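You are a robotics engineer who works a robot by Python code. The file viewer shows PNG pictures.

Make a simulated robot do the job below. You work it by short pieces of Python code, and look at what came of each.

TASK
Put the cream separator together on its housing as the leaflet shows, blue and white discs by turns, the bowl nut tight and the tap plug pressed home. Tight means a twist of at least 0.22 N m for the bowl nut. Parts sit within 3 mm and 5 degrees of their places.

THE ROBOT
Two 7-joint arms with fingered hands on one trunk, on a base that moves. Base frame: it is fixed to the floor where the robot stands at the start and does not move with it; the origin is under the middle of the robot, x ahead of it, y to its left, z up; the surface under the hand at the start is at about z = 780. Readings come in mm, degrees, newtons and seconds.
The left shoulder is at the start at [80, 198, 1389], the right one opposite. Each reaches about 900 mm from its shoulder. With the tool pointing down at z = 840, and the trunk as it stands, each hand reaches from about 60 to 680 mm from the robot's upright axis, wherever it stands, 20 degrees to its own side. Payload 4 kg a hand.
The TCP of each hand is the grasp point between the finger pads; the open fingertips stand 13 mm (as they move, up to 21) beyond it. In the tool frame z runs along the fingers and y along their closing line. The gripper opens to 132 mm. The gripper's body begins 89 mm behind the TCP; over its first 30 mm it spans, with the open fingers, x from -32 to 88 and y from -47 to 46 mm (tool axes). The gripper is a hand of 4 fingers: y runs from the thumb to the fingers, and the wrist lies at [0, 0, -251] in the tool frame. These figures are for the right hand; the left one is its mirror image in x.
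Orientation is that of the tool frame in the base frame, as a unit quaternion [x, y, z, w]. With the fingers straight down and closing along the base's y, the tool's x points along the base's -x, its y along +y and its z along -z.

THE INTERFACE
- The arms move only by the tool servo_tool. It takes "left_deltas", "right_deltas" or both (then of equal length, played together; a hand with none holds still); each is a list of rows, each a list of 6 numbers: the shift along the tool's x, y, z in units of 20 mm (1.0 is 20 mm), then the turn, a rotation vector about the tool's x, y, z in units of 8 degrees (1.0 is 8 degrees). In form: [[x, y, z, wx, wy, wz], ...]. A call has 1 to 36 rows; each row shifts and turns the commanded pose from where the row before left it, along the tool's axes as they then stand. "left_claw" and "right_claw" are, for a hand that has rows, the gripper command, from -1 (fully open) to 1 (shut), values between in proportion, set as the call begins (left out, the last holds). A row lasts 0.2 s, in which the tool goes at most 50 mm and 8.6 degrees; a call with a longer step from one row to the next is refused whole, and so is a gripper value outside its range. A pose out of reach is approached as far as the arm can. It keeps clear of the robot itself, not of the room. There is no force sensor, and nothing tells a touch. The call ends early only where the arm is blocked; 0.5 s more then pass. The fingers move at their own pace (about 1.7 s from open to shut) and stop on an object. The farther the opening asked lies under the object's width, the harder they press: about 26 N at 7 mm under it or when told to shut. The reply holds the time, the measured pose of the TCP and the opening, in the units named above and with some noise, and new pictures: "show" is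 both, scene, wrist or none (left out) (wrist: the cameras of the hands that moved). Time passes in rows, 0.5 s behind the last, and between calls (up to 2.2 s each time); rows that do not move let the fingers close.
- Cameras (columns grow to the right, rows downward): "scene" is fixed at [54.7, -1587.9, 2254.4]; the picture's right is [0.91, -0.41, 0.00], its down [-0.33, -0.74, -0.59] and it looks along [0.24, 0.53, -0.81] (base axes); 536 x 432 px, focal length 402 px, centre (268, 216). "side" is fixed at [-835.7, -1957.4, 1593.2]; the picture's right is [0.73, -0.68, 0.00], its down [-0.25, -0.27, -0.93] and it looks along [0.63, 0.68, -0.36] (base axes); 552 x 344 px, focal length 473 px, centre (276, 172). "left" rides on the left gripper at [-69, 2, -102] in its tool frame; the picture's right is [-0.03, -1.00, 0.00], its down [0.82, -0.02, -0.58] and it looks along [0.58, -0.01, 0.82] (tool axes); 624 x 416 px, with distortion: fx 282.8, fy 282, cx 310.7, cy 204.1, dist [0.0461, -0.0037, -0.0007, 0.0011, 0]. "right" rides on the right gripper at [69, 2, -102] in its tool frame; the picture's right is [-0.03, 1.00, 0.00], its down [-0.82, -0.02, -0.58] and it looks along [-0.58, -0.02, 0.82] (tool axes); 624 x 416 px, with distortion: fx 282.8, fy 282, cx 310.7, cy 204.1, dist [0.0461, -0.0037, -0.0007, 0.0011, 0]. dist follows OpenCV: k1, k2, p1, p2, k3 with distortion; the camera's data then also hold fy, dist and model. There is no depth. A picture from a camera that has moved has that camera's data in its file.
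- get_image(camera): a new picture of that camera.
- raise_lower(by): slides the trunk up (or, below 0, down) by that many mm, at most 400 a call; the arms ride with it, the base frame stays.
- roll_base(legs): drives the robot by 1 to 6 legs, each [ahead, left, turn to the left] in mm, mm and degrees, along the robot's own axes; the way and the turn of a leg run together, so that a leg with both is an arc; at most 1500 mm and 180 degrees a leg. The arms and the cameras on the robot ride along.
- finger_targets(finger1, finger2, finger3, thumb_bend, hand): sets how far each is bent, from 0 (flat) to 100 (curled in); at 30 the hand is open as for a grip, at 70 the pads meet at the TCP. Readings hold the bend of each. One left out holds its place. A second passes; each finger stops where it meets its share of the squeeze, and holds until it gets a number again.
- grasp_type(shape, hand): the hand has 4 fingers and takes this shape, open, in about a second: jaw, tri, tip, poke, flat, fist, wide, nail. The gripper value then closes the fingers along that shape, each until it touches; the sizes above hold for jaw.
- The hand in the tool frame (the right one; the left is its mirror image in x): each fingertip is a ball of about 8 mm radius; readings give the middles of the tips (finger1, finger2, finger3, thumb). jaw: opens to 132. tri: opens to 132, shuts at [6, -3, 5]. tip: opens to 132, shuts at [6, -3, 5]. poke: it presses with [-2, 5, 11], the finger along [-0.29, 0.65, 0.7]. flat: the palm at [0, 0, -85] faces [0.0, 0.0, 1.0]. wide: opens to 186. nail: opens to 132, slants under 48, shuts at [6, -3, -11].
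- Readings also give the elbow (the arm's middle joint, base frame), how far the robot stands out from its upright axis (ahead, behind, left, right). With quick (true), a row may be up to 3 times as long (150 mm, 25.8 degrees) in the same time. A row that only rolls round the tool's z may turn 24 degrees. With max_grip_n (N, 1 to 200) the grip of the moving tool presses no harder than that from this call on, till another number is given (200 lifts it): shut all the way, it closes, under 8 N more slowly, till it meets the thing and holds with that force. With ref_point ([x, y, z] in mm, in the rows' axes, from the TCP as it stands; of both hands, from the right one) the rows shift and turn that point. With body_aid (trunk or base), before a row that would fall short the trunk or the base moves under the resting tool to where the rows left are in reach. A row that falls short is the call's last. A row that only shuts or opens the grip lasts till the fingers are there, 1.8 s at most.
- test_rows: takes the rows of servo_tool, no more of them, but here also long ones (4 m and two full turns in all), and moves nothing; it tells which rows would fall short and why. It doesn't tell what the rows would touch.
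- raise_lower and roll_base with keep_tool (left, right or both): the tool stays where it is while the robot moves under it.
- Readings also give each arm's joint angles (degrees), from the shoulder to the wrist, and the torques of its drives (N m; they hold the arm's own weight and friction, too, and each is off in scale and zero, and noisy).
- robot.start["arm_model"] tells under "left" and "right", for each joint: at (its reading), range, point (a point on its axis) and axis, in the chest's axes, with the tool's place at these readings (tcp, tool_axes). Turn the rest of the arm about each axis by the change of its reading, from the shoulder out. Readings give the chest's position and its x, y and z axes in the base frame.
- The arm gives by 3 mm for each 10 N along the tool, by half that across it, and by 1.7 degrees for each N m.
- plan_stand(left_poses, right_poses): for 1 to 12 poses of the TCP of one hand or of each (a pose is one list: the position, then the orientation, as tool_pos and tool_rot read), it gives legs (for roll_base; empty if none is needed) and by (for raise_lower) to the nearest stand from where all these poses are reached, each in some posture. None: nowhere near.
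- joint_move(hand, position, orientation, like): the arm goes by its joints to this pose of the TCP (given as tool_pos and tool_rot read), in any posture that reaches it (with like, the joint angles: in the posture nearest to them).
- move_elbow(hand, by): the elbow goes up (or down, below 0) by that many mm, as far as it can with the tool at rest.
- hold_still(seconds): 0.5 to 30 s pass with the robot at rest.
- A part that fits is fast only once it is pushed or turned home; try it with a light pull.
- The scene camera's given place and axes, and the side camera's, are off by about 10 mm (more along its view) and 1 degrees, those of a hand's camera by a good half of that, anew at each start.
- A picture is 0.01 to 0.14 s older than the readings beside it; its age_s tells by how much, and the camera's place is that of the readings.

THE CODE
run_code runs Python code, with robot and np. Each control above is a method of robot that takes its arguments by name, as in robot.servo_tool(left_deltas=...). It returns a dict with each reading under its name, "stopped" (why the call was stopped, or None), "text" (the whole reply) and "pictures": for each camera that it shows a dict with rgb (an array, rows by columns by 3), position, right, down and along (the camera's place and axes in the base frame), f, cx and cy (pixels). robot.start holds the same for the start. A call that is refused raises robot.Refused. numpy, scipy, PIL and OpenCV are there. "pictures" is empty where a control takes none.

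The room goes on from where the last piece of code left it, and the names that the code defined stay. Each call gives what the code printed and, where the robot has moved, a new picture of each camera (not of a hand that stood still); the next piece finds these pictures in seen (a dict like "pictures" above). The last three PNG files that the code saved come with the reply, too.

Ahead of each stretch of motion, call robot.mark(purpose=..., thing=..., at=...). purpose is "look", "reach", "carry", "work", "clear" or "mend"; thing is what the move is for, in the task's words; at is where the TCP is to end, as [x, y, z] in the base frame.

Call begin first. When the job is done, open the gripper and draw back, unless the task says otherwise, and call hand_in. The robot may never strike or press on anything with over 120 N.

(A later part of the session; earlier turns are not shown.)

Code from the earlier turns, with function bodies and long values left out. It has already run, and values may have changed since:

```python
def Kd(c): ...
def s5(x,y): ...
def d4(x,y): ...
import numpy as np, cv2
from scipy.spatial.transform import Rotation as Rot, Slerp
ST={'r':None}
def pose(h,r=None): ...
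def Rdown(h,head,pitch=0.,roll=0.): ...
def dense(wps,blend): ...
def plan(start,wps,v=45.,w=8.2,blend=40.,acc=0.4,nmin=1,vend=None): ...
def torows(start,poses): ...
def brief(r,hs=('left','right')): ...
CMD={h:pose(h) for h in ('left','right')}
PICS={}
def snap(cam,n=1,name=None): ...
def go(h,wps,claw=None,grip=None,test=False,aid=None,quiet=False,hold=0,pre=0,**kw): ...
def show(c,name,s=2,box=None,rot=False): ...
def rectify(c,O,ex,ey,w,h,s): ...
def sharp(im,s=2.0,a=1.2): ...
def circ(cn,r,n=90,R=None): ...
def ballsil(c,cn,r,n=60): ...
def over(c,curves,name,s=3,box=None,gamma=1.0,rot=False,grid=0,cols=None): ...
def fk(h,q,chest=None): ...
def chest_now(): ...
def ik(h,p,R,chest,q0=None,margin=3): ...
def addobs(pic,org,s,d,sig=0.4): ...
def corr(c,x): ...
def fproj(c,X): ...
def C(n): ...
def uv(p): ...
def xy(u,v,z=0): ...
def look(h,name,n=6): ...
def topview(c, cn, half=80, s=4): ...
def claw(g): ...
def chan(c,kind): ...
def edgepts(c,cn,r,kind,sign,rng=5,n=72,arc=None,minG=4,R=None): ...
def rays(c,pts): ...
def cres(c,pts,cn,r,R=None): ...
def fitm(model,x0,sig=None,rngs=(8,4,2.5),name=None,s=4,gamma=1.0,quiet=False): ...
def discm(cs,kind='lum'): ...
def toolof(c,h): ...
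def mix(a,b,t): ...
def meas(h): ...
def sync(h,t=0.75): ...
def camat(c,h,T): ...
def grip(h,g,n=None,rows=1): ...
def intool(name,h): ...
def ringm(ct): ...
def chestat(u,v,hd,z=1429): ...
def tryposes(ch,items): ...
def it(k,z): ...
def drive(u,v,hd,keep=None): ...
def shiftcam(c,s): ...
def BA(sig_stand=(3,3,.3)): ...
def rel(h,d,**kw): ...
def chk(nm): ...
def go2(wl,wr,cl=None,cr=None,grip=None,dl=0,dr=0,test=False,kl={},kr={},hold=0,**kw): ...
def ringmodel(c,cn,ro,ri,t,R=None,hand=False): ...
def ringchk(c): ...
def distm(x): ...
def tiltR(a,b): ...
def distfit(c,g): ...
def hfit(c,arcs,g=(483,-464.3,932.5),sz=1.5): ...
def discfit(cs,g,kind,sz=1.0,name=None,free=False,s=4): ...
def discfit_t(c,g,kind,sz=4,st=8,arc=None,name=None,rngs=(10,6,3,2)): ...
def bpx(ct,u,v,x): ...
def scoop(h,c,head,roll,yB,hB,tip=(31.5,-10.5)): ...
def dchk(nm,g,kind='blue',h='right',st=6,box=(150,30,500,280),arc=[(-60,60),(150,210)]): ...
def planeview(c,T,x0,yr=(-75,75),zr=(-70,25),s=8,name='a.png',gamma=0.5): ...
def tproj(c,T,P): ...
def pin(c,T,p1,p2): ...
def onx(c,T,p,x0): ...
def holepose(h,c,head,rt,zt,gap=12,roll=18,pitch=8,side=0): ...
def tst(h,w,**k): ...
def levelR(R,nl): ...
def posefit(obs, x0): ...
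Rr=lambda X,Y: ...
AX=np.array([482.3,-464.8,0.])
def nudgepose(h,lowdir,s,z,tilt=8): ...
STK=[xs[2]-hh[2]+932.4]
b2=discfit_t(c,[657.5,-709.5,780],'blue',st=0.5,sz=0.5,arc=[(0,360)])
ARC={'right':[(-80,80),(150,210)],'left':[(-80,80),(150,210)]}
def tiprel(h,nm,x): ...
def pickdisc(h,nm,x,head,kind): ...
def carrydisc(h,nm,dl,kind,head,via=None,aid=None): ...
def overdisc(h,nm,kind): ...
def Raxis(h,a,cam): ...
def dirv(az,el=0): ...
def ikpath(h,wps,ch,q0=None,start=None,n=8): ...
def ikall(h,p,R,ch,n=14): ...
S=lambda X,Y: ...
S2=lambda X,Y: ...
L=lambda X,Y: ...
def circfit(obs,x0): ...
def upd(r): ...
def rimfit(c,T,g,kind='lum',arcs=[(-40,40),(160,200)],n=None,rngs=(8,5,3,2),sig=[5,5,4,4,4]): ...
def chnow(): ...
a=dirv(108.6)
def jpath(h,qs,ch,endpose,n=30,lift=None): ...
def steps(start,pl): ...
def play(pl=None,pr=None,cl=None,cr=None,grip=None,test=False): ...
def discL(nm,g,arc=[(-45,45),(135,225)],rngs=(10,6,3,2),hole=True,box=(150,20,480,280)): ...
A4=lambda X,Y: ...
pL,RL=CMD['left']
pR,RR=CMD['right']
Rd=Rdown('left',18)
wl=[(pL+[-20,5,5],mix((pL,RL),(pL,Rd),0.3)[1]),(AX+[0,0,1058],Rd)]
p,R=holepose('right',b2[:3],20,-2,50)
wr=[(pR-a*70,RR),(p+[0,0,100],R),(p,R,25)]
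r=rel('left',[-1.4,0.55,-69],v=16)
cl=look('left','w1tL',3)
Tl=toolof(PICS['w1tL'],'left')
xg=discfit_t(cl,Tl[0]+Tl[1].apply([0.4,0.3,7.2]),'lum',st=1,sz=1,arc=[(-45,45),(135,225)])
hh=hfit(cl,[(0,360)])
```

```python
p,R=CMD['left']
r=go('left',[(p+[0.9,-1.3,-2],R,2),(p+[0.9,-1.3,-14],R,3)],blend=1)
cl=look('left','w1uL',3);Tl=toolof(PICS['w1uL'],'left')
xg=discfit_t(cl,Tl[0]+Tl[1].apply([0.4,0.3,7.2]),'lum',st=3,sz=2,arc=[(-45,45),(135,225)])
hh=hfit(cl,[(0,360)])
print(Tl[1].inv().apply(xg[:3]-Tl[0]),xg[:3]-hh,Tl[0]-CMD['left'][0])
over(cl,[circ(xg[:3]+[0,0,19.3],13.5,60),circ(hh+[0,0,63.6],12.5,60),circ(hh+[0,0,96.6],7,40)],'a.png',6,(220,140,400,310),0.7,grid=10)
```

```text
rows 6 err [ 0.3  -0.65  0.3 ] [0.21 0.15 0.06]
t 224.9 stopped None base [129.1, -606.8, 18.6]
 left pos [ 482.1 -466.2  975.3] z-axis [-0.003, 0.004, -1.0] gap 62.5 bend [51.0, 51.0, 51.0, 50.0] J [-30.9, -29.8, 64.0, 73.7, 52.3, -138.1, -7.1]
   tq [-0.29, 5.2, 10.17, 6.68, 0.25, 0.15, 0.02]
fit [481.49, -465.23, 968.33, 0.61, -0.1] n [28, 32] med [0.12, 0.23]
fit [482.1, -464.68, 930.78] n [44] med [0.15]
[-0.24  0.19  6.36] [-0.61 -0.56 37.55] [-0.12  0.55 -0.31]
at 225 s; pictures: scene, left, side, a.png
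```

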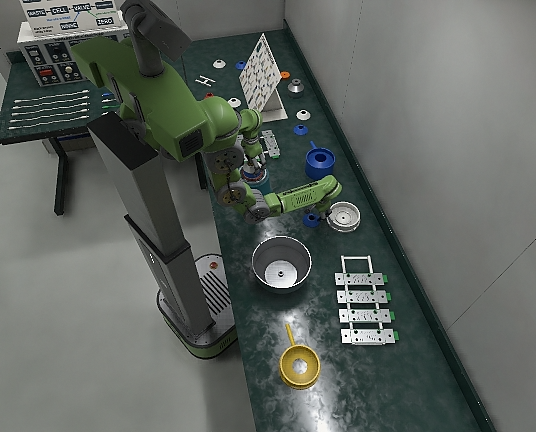

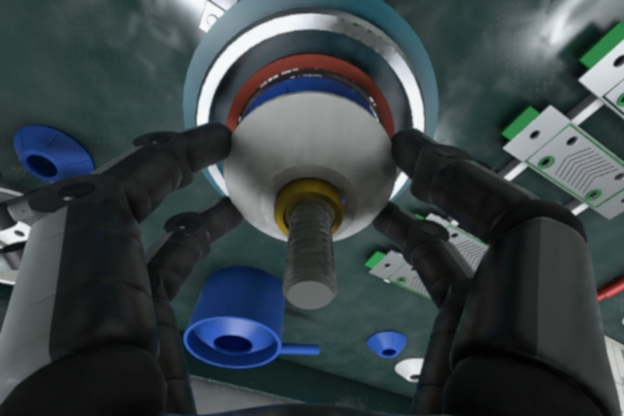

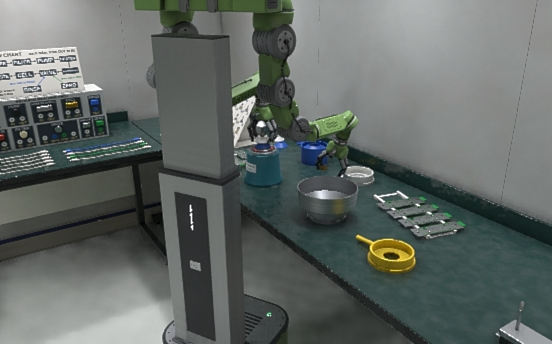

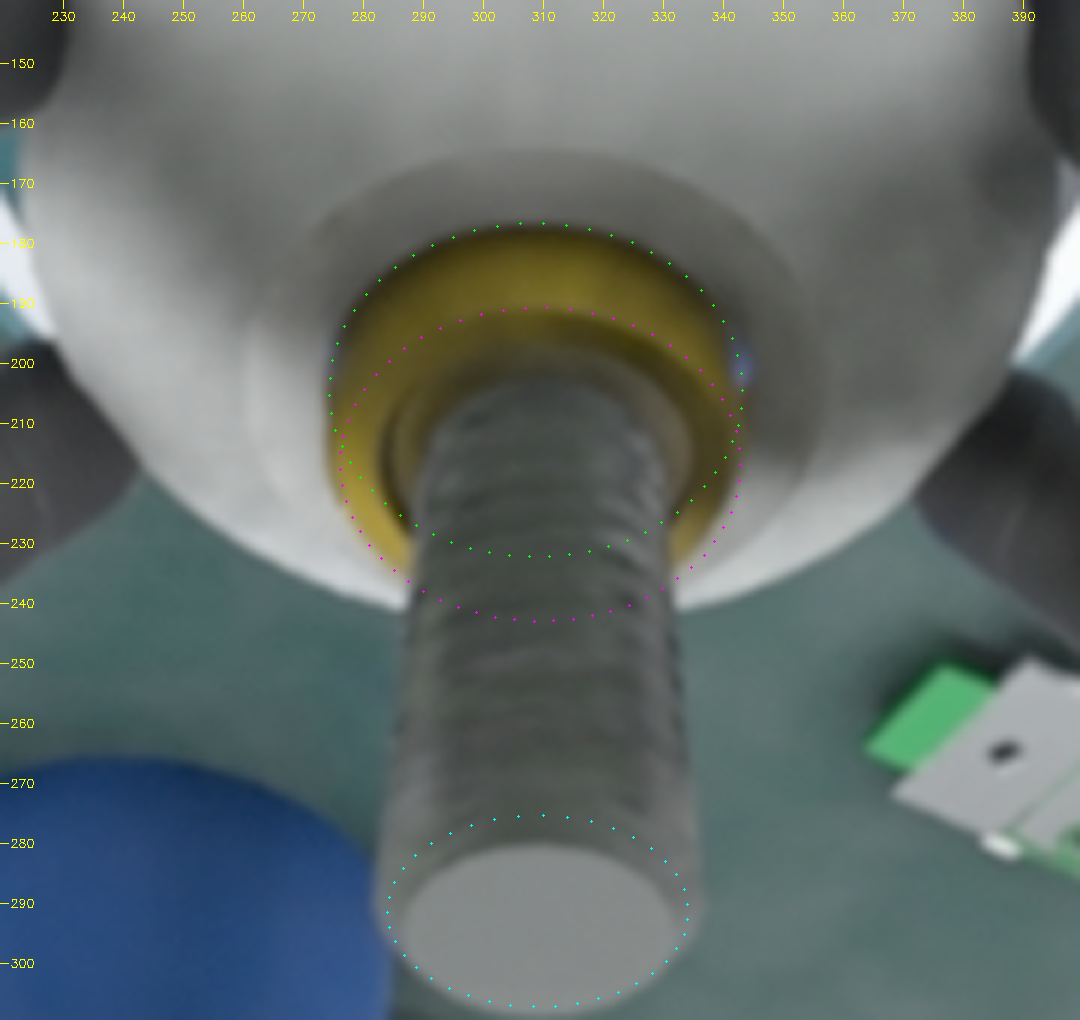

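```python
r=rel('left',[0,0,-15],v=8,quiet=True)
robot.mark(purpose='clear',thing='white disc',at=[440,-260,1065])
r=grip('left',82,None,1)
cl=look('left','w1vL',3);Tl=toolof(PICS['w1vL'],'left');hh=hfit(cl,[(0,360)])
xs=discfit_t(cl,hh+[0,0,11],'lum',st=3,sz=3,arc=[(-60,60),(135,225)]);STK.append(xs[2]-hh[2]+932.4);print(STK,xs[:2]-hh[:2])
over(cl,[circ(xs[:3],38.4,90,tiltR(*xs[3:]))],'b.png',4,(150,20,480,320),0.8,grid=20)
c=look('right','b2a',3);b2=discfit_t(c,b2[:3],'blue',st=1,sz=1,arc=[(0,360)])
T=toolof(PICS['b2a'],'right');off=T[0]-CMD['right'][0]
p,R=holepose('right',b2[:3],20,-1.5,30)
pL,RL=CMD['left']
robot.mark(purpose='reach',thing='blue disc',at=[float(v) for v in p-[0,0,17]])
wl=[(np.array([pL[0],pL[1],1062]),RL),(np.array([440,-260,1065]),RL)]
r=go2(wl,[(p-off,R,4)],cr=claw(12),grip=8,dr=3)
x=dchk('b2b',b2[:3],'blue',st=2,arc=ARC['right'],box=(130,0,480,250));print(tiprel('right','b2b',x))
```

```text
t 227.5 stopped None base [129.1, -606.8, 18.6]
 left pos [ 481.6 -464.9  959.3] z-axis [-0.001, 0.004, -1.0] gap 80.3 bend [45.0, 46.0, 46.0, 46.0] J [-31.0, -28.8, 60.9, 73.9, 49.8, -134.6, -9.5]
   tq [-0.58, 5.14, 9.92, 6.33, 0.26, 0.11, 0.02]
   tips [[-18.8, 48.3, 5.8], [18.1, 48.2, 5.3], [17.6, -48.0, 4.4], [-18.8, -48.9, 5.0]]
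fit [481.77, -464.25, 932.78] n [54] med [0.09]
fit [481.65, -464.72, 945.43, 0.55, -0.71] n [29, 28] med [0.12, 0.19]
[np.float64(939.6978514666075), np.float64(945.0507206994815)] [-0.11 -0.47]
fit [659.02, -707.52, 780.96, 0.33, -0.7] n [72, 36] med [0.09, 0.22]
rows 9 [array([-0.2,  2. ,  1.9]), array([1.88, 0.37, 0.6 ])]
t 229.8 stopped None base [129.1, -606.8, 18.6]
 left pos [ 439.8 -258.  1066.9] z-axis [0.002, 0.002, -1.0] gap 80.4 bend [45.0, 45.0, 45.0, 46.0] J [5.9, -40.8, 85.0, 73.0, 70.7, -160.3, -25.6]
   tq [-1.03, 3.69, 10.49, 6.36, 0.21, 0.21, 0.07]
 right pos [ 671.7 -690.3  823.4] z-axis [0.021, 0.335, -0.942] gap 11.3 bend [67.0, 66.0, 67.0, 67.0] J [19.7, 3.5, 12.4, 71.0, 52.3, -104.2, -81.1]
   tq [-0.29, 9.1, 8.06, 7.48, 0.38, 0.04, 0.02]
fit [658.86, -706.34, 779.2, 0.1, -1.06] n [41, 34] med [0.1, 0.3]
tips radial [25.65 42.67 36.52  0.49] height [40.12 45.23 35.15 30.18] TCP [ 671.26 -690.2   821.45]
[-0.36 -0.33 30.18]
at 230 s; pictures: scene, right, left, side, b.png, a.png
```

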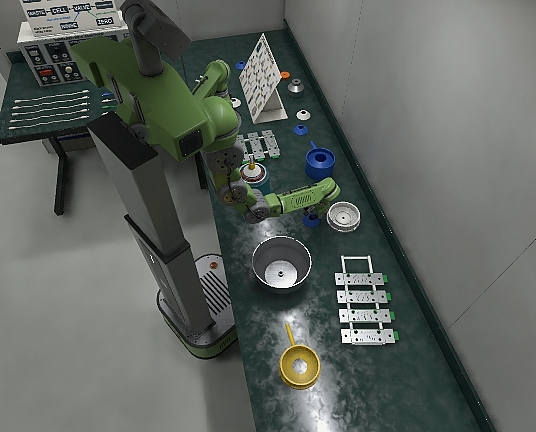

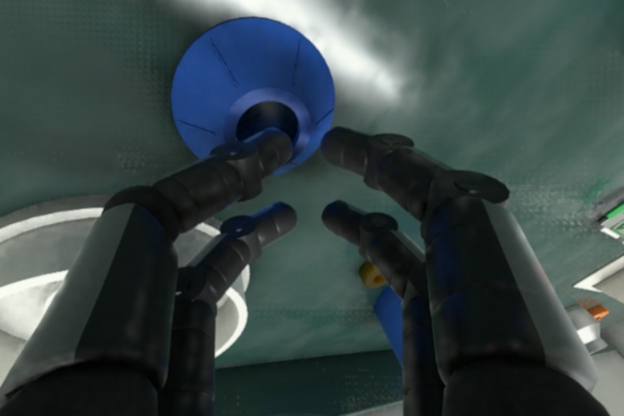

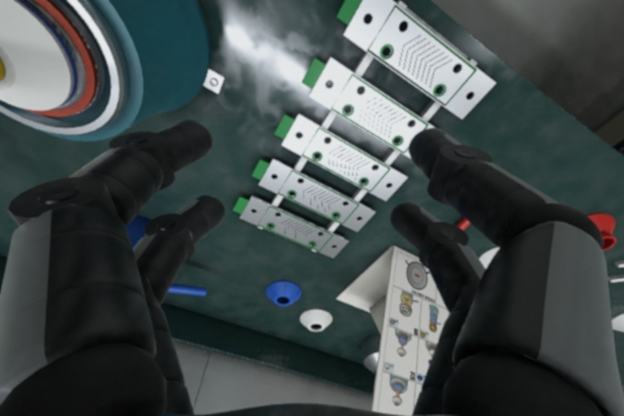

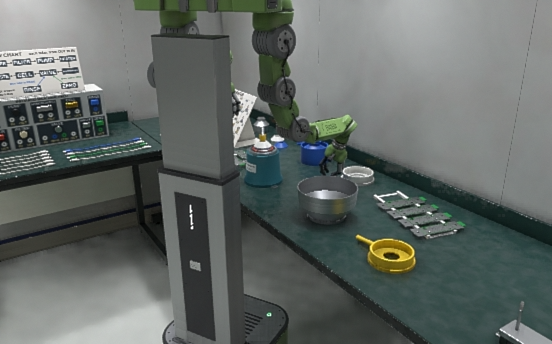

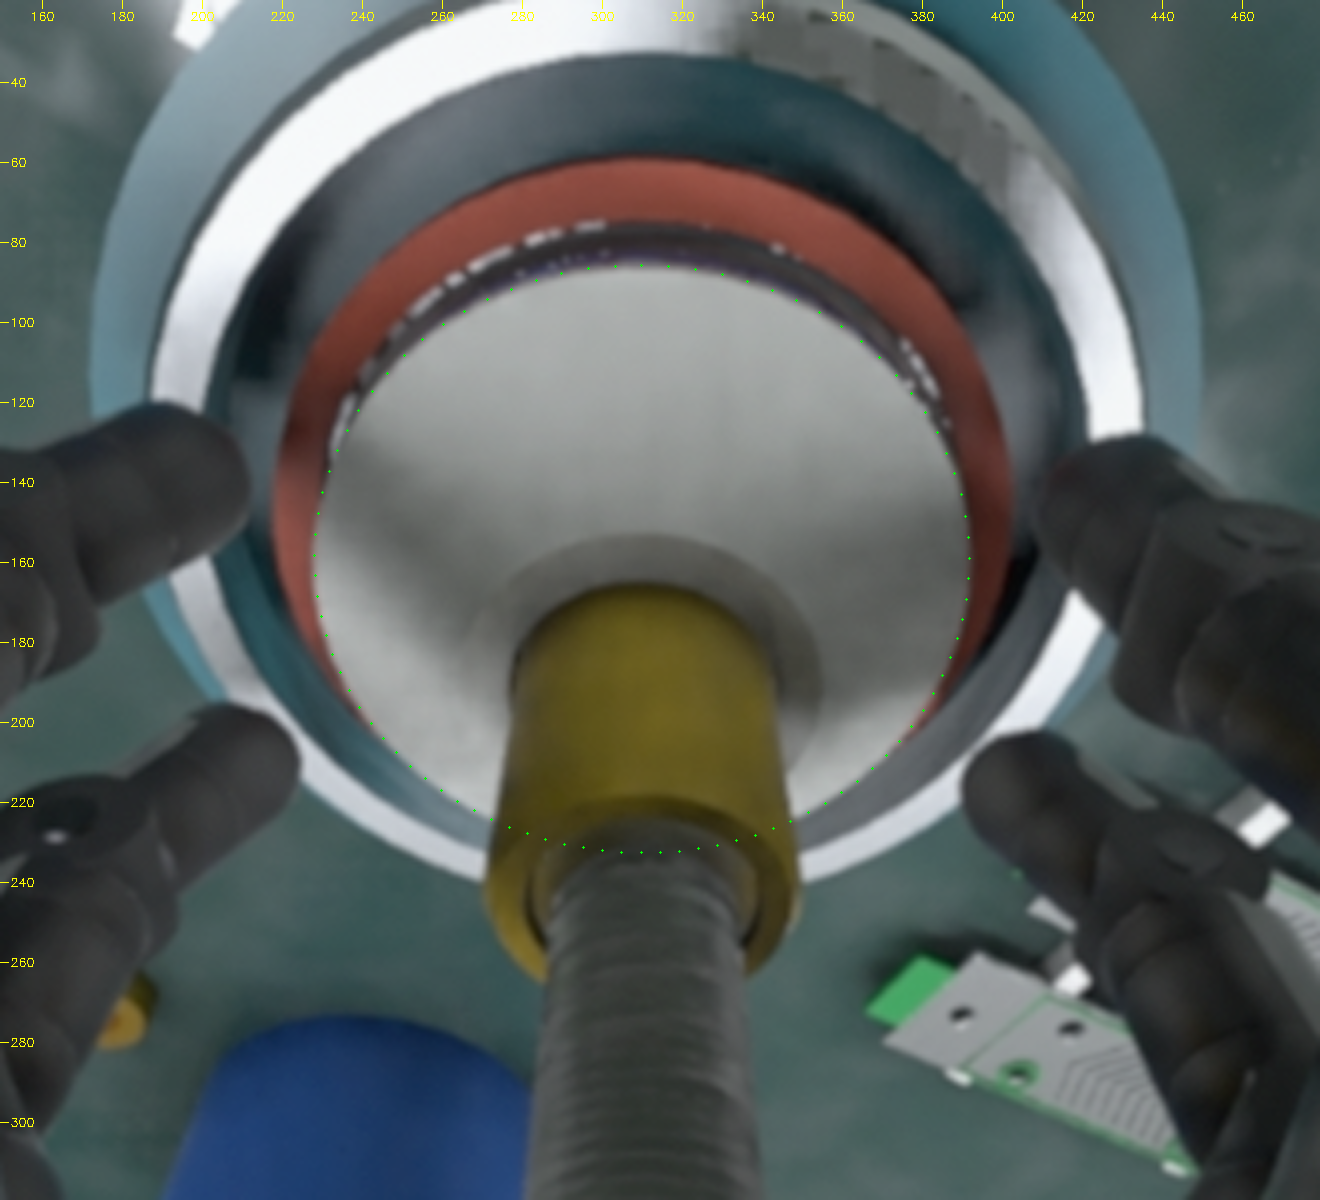

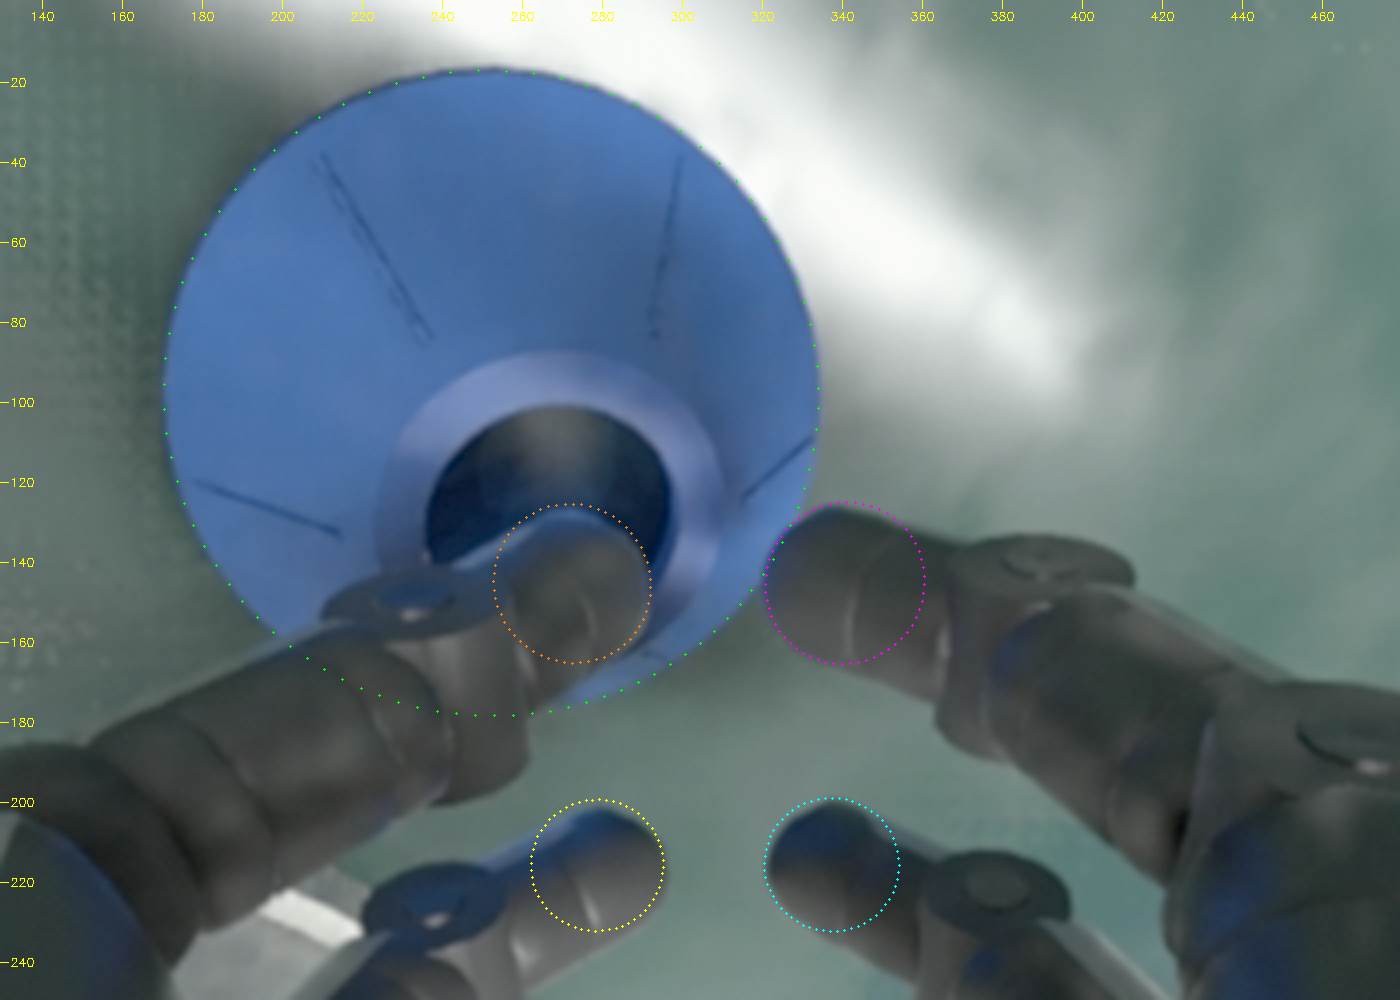

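```python
ROLL=21
def pickdisc(h,nm,x,head,kind,N=8):
    T=toolof(PICS[nm],h);off=T[0]-CMD[h][0];cd=x[:3].copy()
    w=[holepose(h,cd,head,a,b,roll=ROLL) for a,b in((0.5,23),(3.3,16),(5.3,12))]
    w=[(p-off,R,v) for (p,R),v in zip(w,(6,5,4))]
    t=tst(h,w,blend=3)
    if 'every row' not in t: print(t);return
    r=go(h,w,blend=3,quiet=True)
    c=look(h,nm+'2',2);x=discfit_t(c,cd,kind,st=2,sz=3,arc=ARC[h]);q=tiprel(h,nm+'2',x);print('thumb r,side,z',q)
    if not(2<q[0]<8.5 and abs(q[1])<4 and 9<q[2]<13.8):
        over(c,[circ(x[:3],38.4,90)],'a.png',4,(130,0,480,250),0.6,grid=20);return None
    r=grip(h,0,N,5)
    c=look(h,nm+'3',2);x=discfit_t(c,x[:3],kind,st=5,sz=3,arc=ARC[h]);print('closed',tiprel(h,nm+'3',x))
    robot.mark(purpose='carry',thing=('blue' if kind=='blue' else 'white')+' disc',at=[490,-450,1052])
    p0,R0=CMD[h];r=go(h,[(p0+[0,0,22],R0,8)],quiet=True)
    return held(h,nm+'4',kind,x[:3]+[0,0,22])
def held(h,nm,kind,g):
    c=look(h,nm,3);T=toolof(PICS[nm],h)
    x=discfit_t(c,g,kind,st=8,sz=4,arc=ARC[h],rngs=(14,8,4,2))
    dl=T[1].inv().apply(x[:3]-T[0]);nl=T[1].inv().apply(tiltR(*x[3:]).apply([0,0,1]))
    tp=(T[0]+T[1].apply(ST['r'][h+'_fingertips']))-x[:3];tp=tiltR(*x[3:]).inv().apply(tp)
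    print('in hand',dl,nl,'tips r',np.hypot(tp[:,0],tp[:,1]),'z',tp[:,2],ST['r'][h+'_fingertips'])
    over(c,[circ(x[:3],38.4,90,tiltR(*x[3:])),circ(x[:3]+tiltR(*x[3:]).apply([0,0,19.3]),13.5,40,tiltR(*x[3:]))],'a.png',4,(130,0,490,250),0.6,grid=20)
    return x,dl,nl
res=pickdisc('right','b2b',x,20,'blue')
```

```text
fit [658.6, -707.24, 779.29, -0.28, -1.26] n [42, 26] med [0.17, 0.36]
thumb r,side,z [ 8.42 -0.46 13.92]
at 231 s; pictures: scene, right, side, a.png
```

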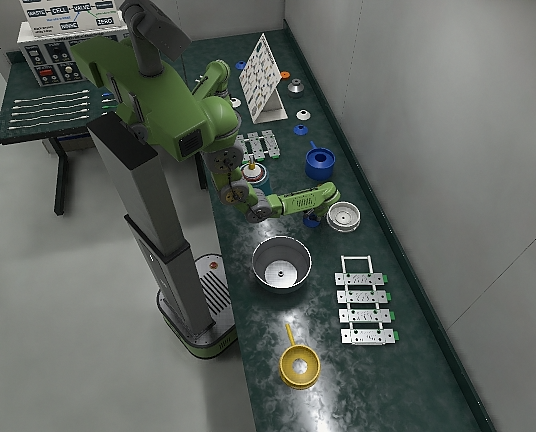

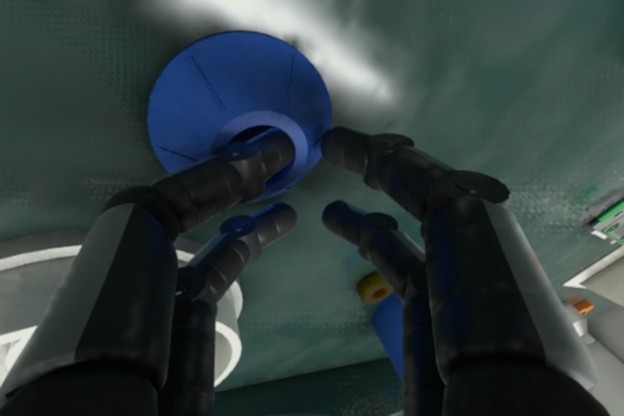

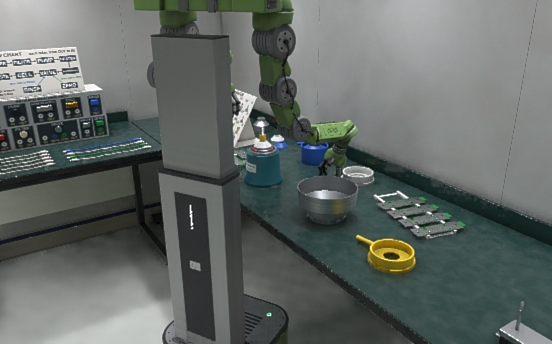

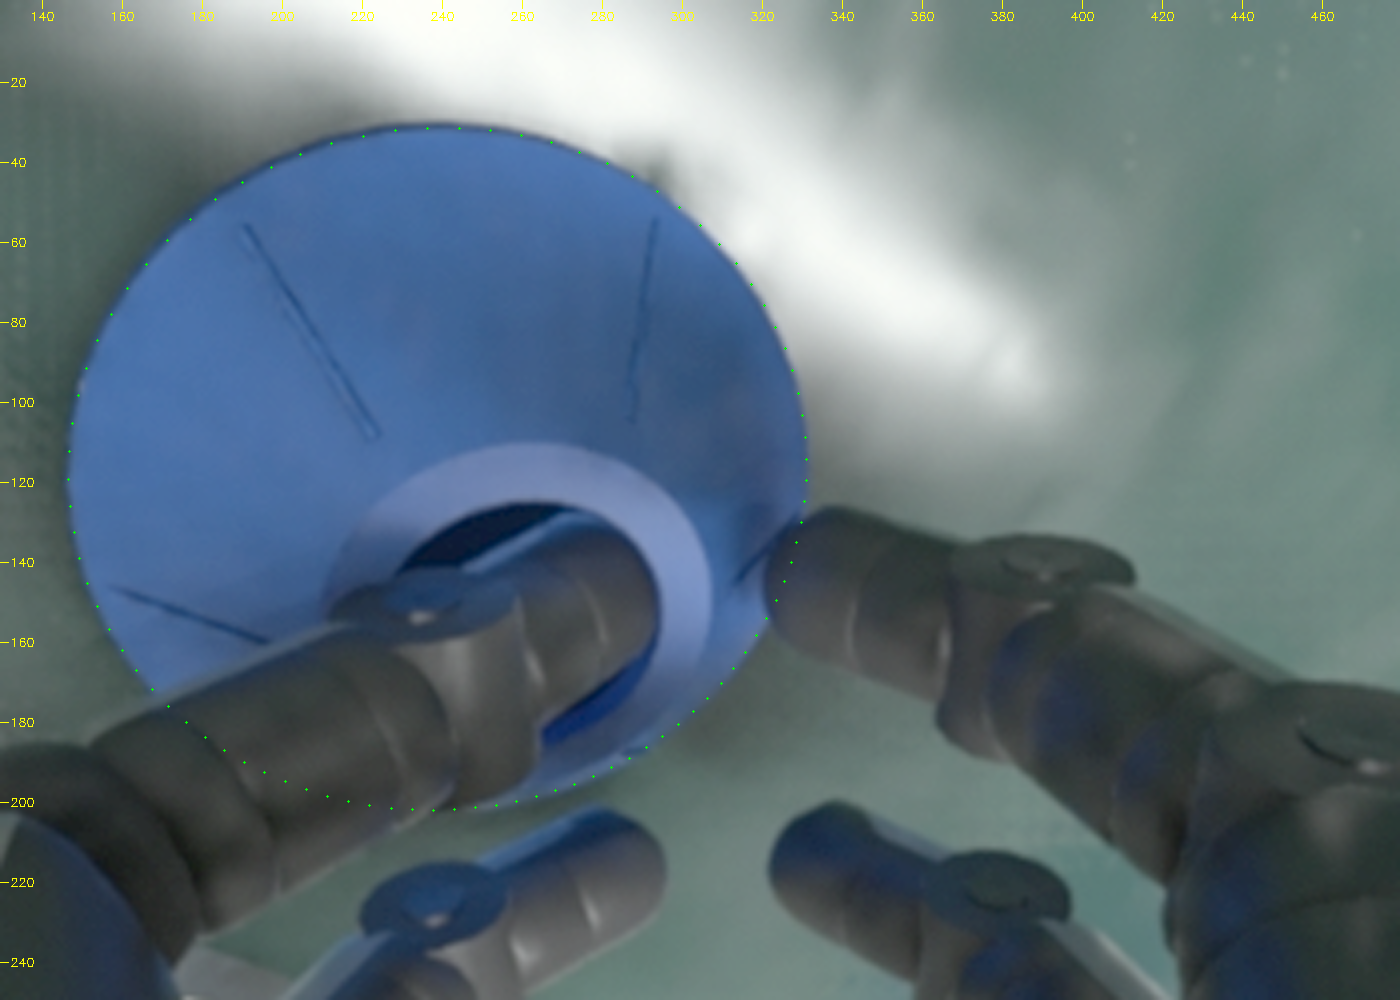

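```python
print(ST['r']['right_fingertips'],ST['r']['right_joint torques'],pose('right')[0]-CMD['right'][0])
r=rel('right',[0,0,-1.5],claw=claw(0),grip=8,v=1,hold=3);print(r['right_fingertips'])
h='right';kind='blue';nm='b2b'
c=look(h,nm+'3',2);x=discfit_t(c,x[:3],kind,st=5,sz=3,arc=ARC[h]);print('closed',tiprel(h,nm+'3',x))
over(c,[circ(x[:3],38.4,90,tiltR(*x[3:]))],'b.png',4,(130,0,490,250),0.6,grid=20)
robot.mark(purpose='carry',thing='blue disc',at=[490,-450,1052])
p0,R0=CMD[h];r=go(h,[(p0+[0,0,22],R0,7)],quiet=True)
res=held(h,nm+'4',kind,x[:3]+[0,0,22])
```

```text
[[18.4, 14.2, 4.1], [-17.4, 13.9, 3.9], [-18.1, -14.4, 5.6], [17.9, -11.6, 4.9]] [-0.49, 8.4, 6.24, 5.73, -0.01, -0.1, 0.02] [1.93 0.1  1.56]
rows 7 err [ 2.53 -0.8   2.46] [-0.18 -0.29  0.07]
t 233.4 stopped None base [129.1, -606.8, 18.6]
 right pos [ 669.5 -686.5  805.6] z-axis [0.004, 0.378, -0.926] gap 4.9 bend [70.0, 71.0, 71.0, 67.0] J [20.6, 6.0, 9.8, 66.6, 53.4, -100.6, -85.4]
   tq [0.12, 8.88, 6.25, 5.28, -0.2, -0.05, -0.1]
[[17.8, 7.5, 5.2], [-16.7, 5.9, 4.0], [-17.9, -5.9, 3.8], [18.3, -11.4, 4.5]]
fit [660.14, -709.72, 779.18, -0.23, -1.15] n [41, 26] med [0.11, 0.27]
closed [ 9.5   0.04 12.71]
fit [658.73, -708.47, 798.38, 0.16, -2.78] n [44, 26] med [0.15, 0.29]
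in hand [ 19.08 -25.28  14.25] [-0.09  0.37 -0.92] tips r [27.06 43.6  37.04  8.42] z [20.64 24.17 20.02 13.42] [[17.8, 7.5, 5.2], [-17.9, 6.7, 4.5], [-17.2, -6.8, 3.5], [17.6, -12.5, 5.0]]
at 235 s; pictures: scene, right, side, b.png, a.png
```

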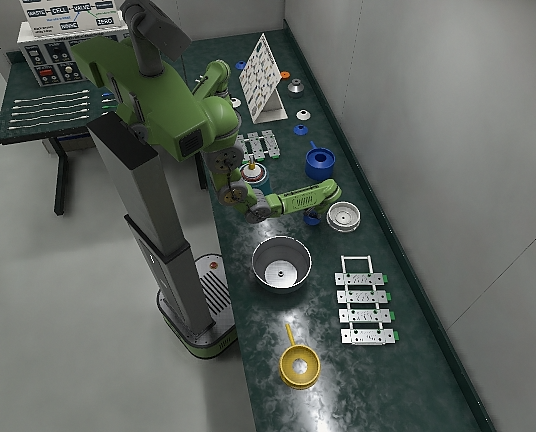

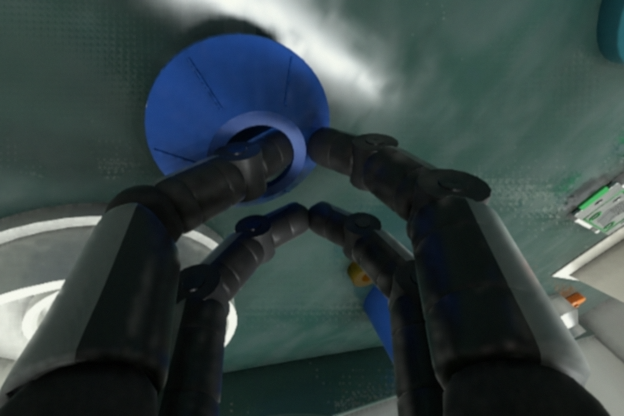

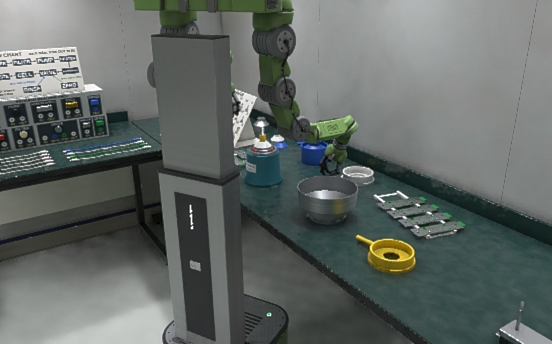

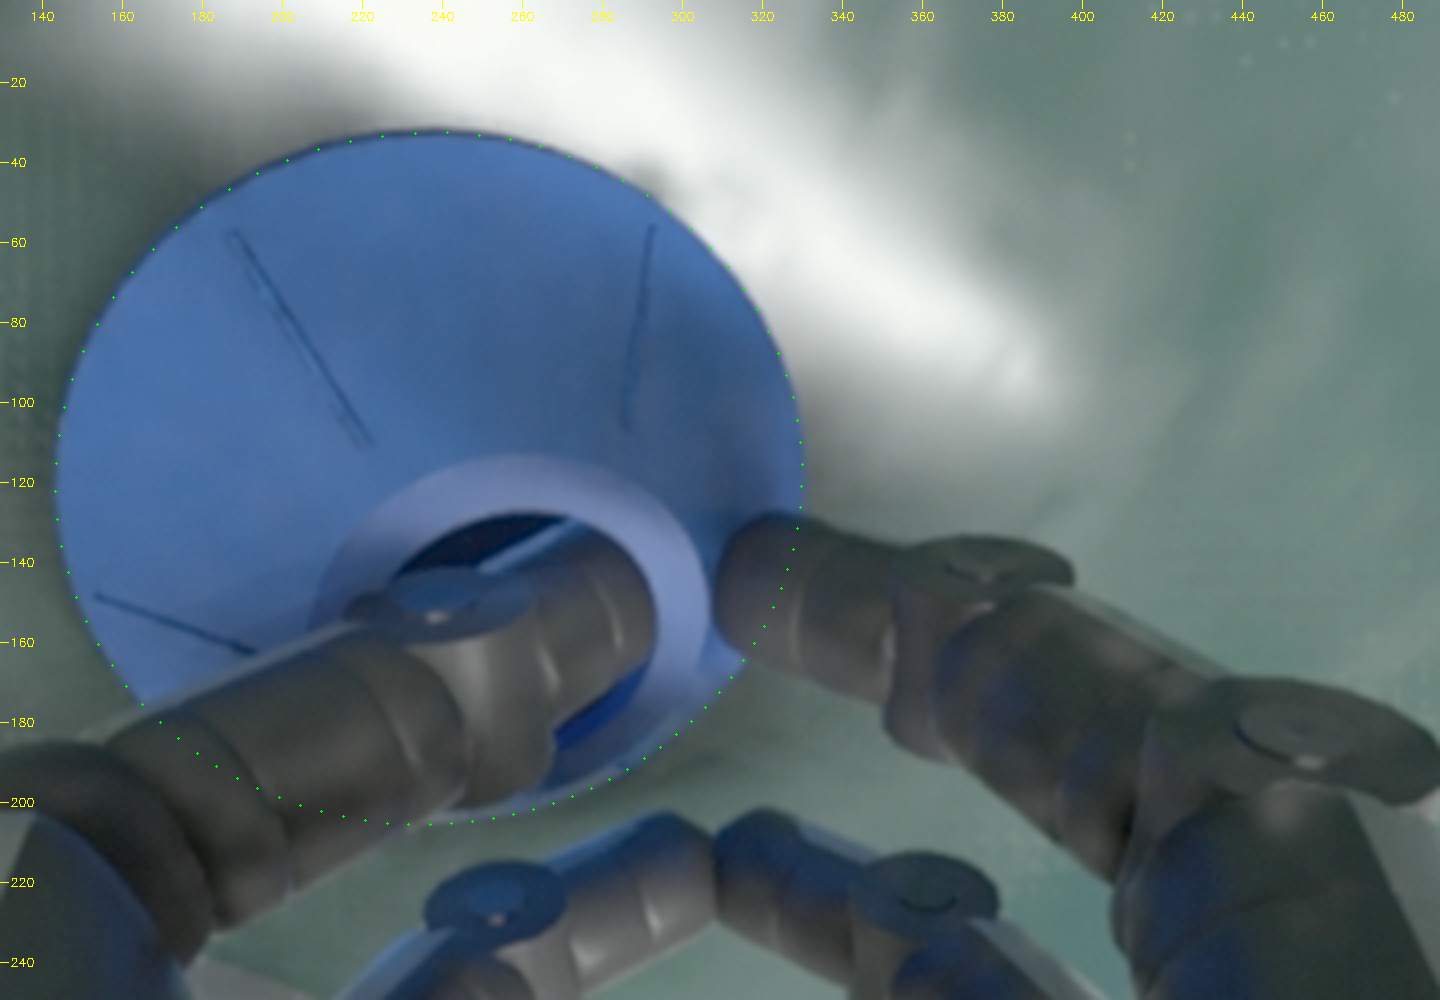

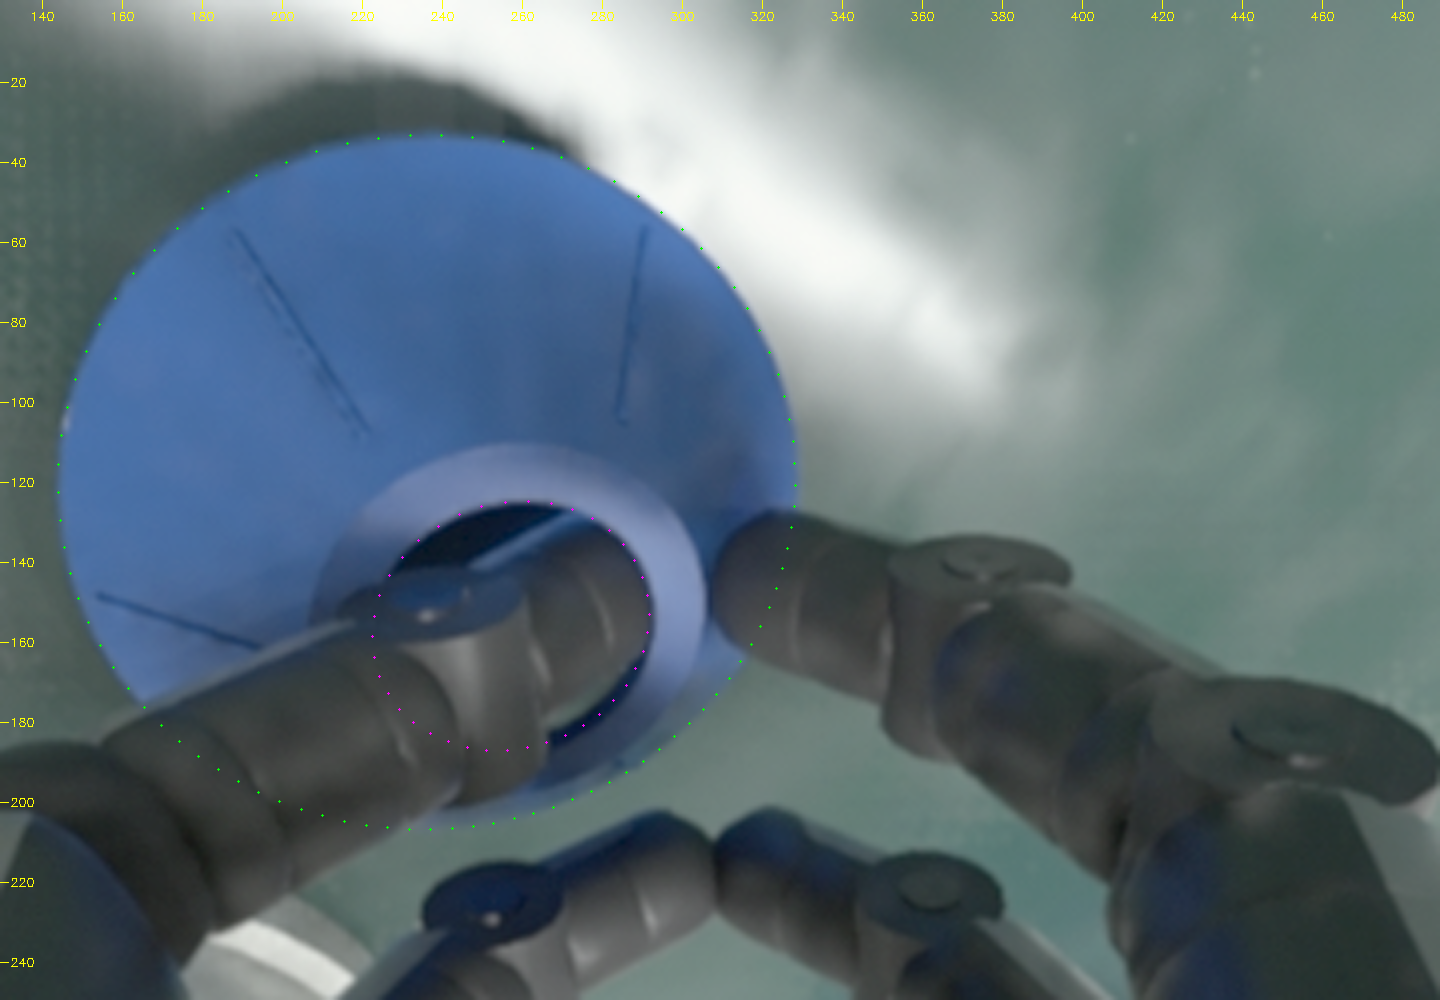

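```python
def carrydisc(h,nm,dl,nl,kind,head=None,z=1043,v=34,via=None):
    p0,R0=CMD[h];R=levelR(R0,nl)
    if head is not None: R=Rot.from_euler('z',head,degrees=True)*R
    p=AX+[0,0,z]-R.apply(dl)
    w=(via(p0,p,R0,R) if via else [(np.array([p0[0]*.85+p[0]*.15,p0[1]*.85+p[1]*.15,p[2]+3]),R,v)])+[(p,R,v)]
    t=tst(h,w,blend=60);print(t)
    if 'every row' not in t: return
    r=go(h,w,blend=60)
    return overdisc(h,nm,kind,dl)
def overdisc(h,nm,kind,dl):
    c=look(h,nm,3);T=toolof(PICS[nm],h)
    xg=discfit_t(c,T[0]+T[1].apply(dl),kind,st=6,sz=3,arc=ARC[h]);hh=hfit(c,[(0,360)])
    print('in hand',T[1].inv().apply(xg[:3]-T[0]),'rel',xg[:3]-hh+[0,0,932.4],ST['r'][h+'_fingertips'])
    over(c,[circ(xg[:3],38.4,90,tiltR(*xg[3:])),circ(hh,55.5,90)],'a.png',3,(100,0,520,260),0.6,grid=20)
    return xg,hh
x,dl,nl=res
print(sync('right',0.4))
res2=carrydisc('right','b2c',dl,nl,'blue')
```

```text
(array([ 1.57,  0.12, -0.48]), array([-0.02,  0.16,  0.13]))
16 rows: every row is in reach
rows 16 err [-1.67  0.84  1.95] [-0.21 -0.2  -0.19]
t 238.3 stopped None base [129.1, -606.8, 18.6]
 right pos [ 490.4 -441.1 1069.2] z-axis [-0.045, 0.375, -0.926] gap 4.0 bend [70.0, 71.0, 71.0, 67.0] J [-26.5, -32.5, 71.4, 81.3, 67.0, -133.1, -9.8]
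   tq [-0.24, 5.52, 9.6, 7.03, 0.35, 0.32, -0.04]
fit [482.6, -464.89, 1044.4, -2.01, -2.32] n [43, 16] med [0.27, 0.69]
fit [482.48, -465.18, 932.83] n [32] med [0.11]
in hand [ 18.54 -25.03  14.14] rel [   0.12    0.29 1043.97] [[17.3, 8.2, 5.9], [-17.9, 6.7, 4.5], [-17.8, -7.3, 5.3], [17.7, -10.4, 5.1]]
at 238 s; pictures: scene, right, side, a.png
```

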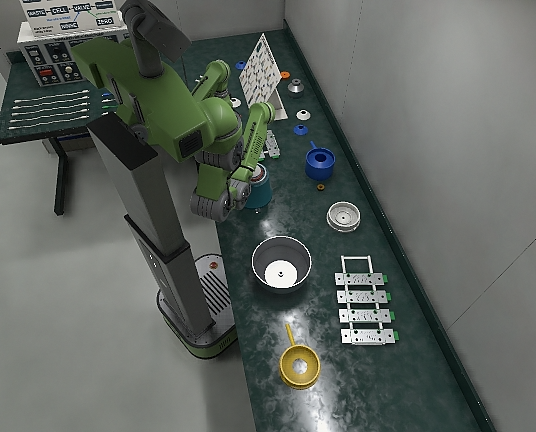

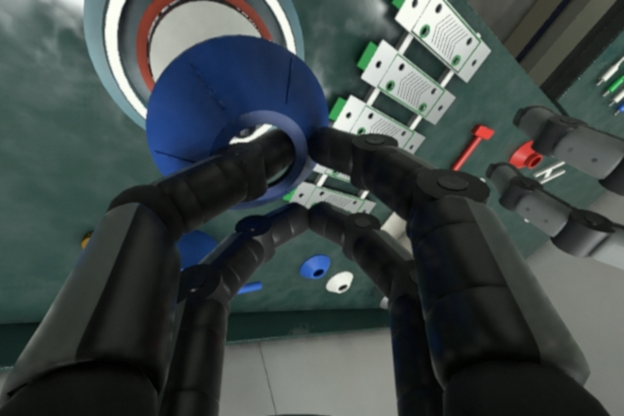

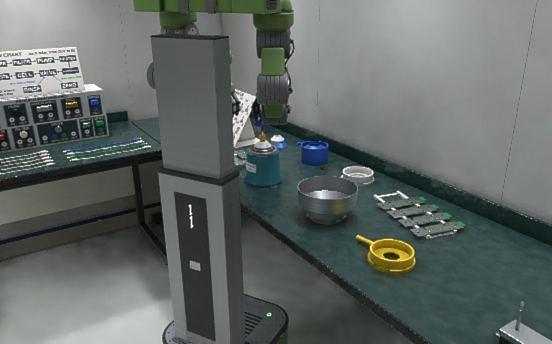

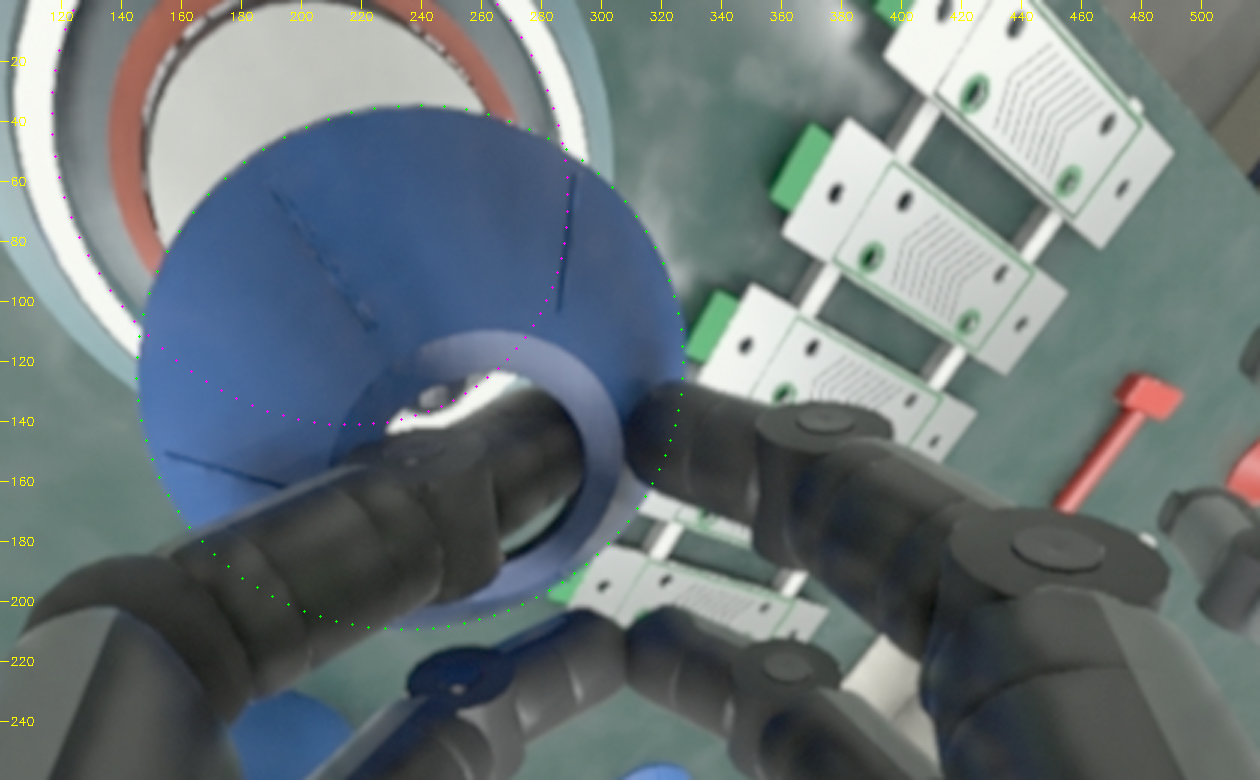

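```python
def dropdisc(h,nm,xg,hh,thing,z=1028.5,gap=15,rt=1.0):
    p,R=CMD[h];d=R.apply([0,1,0]);d[2]=0;d/=np.linalg.norm(d)
    dv=hh+[0,0,z-932.4]-d*rt-xg[:3];print(dv)
    r=go(h,[(p+[dv[0],dv[1],dv[2]*0.6],R,6),(p+dv,R,4)],blend=3,quiet=True)
    robot.mark(purpose='clear',thing=thing,at=[float(a) for a in CMD[h][0]])
    r=grip(h,gap,None,2)
    c=look(h,nm,3);over(c,[],'a.png',4,(100,0,420,240),0.6,grid=20);return c
c=dropdisc('right','b2d',*res2,'blue disc')
```

```text
[  0.25  -1.22 -15.47]
t 241.2 stopped None base [129.1, -606.8, 18.6]
 right pos [ 491.3 -443.9 1052.7] z-axis [-0.044, 0.377, -0.925] gap 14.0 bend [65.0, 66.0, 65.0, 66.0] J [-26.2, -32.1, 68.2, 82.2, 64.9, -129.9, -12.8]
   tq [-0.54, 5.48, 9.81, 7.01, 0.32, 0.26, 0.01]
   tips [[18.2, 14.8, 6.1], [-18.4, 14.5, 4.5], [-18.2, -15.4, 6.4], [18.0, -15.1, 4.5]]
at 241 s; pictures: scene, right, side, a.png
```

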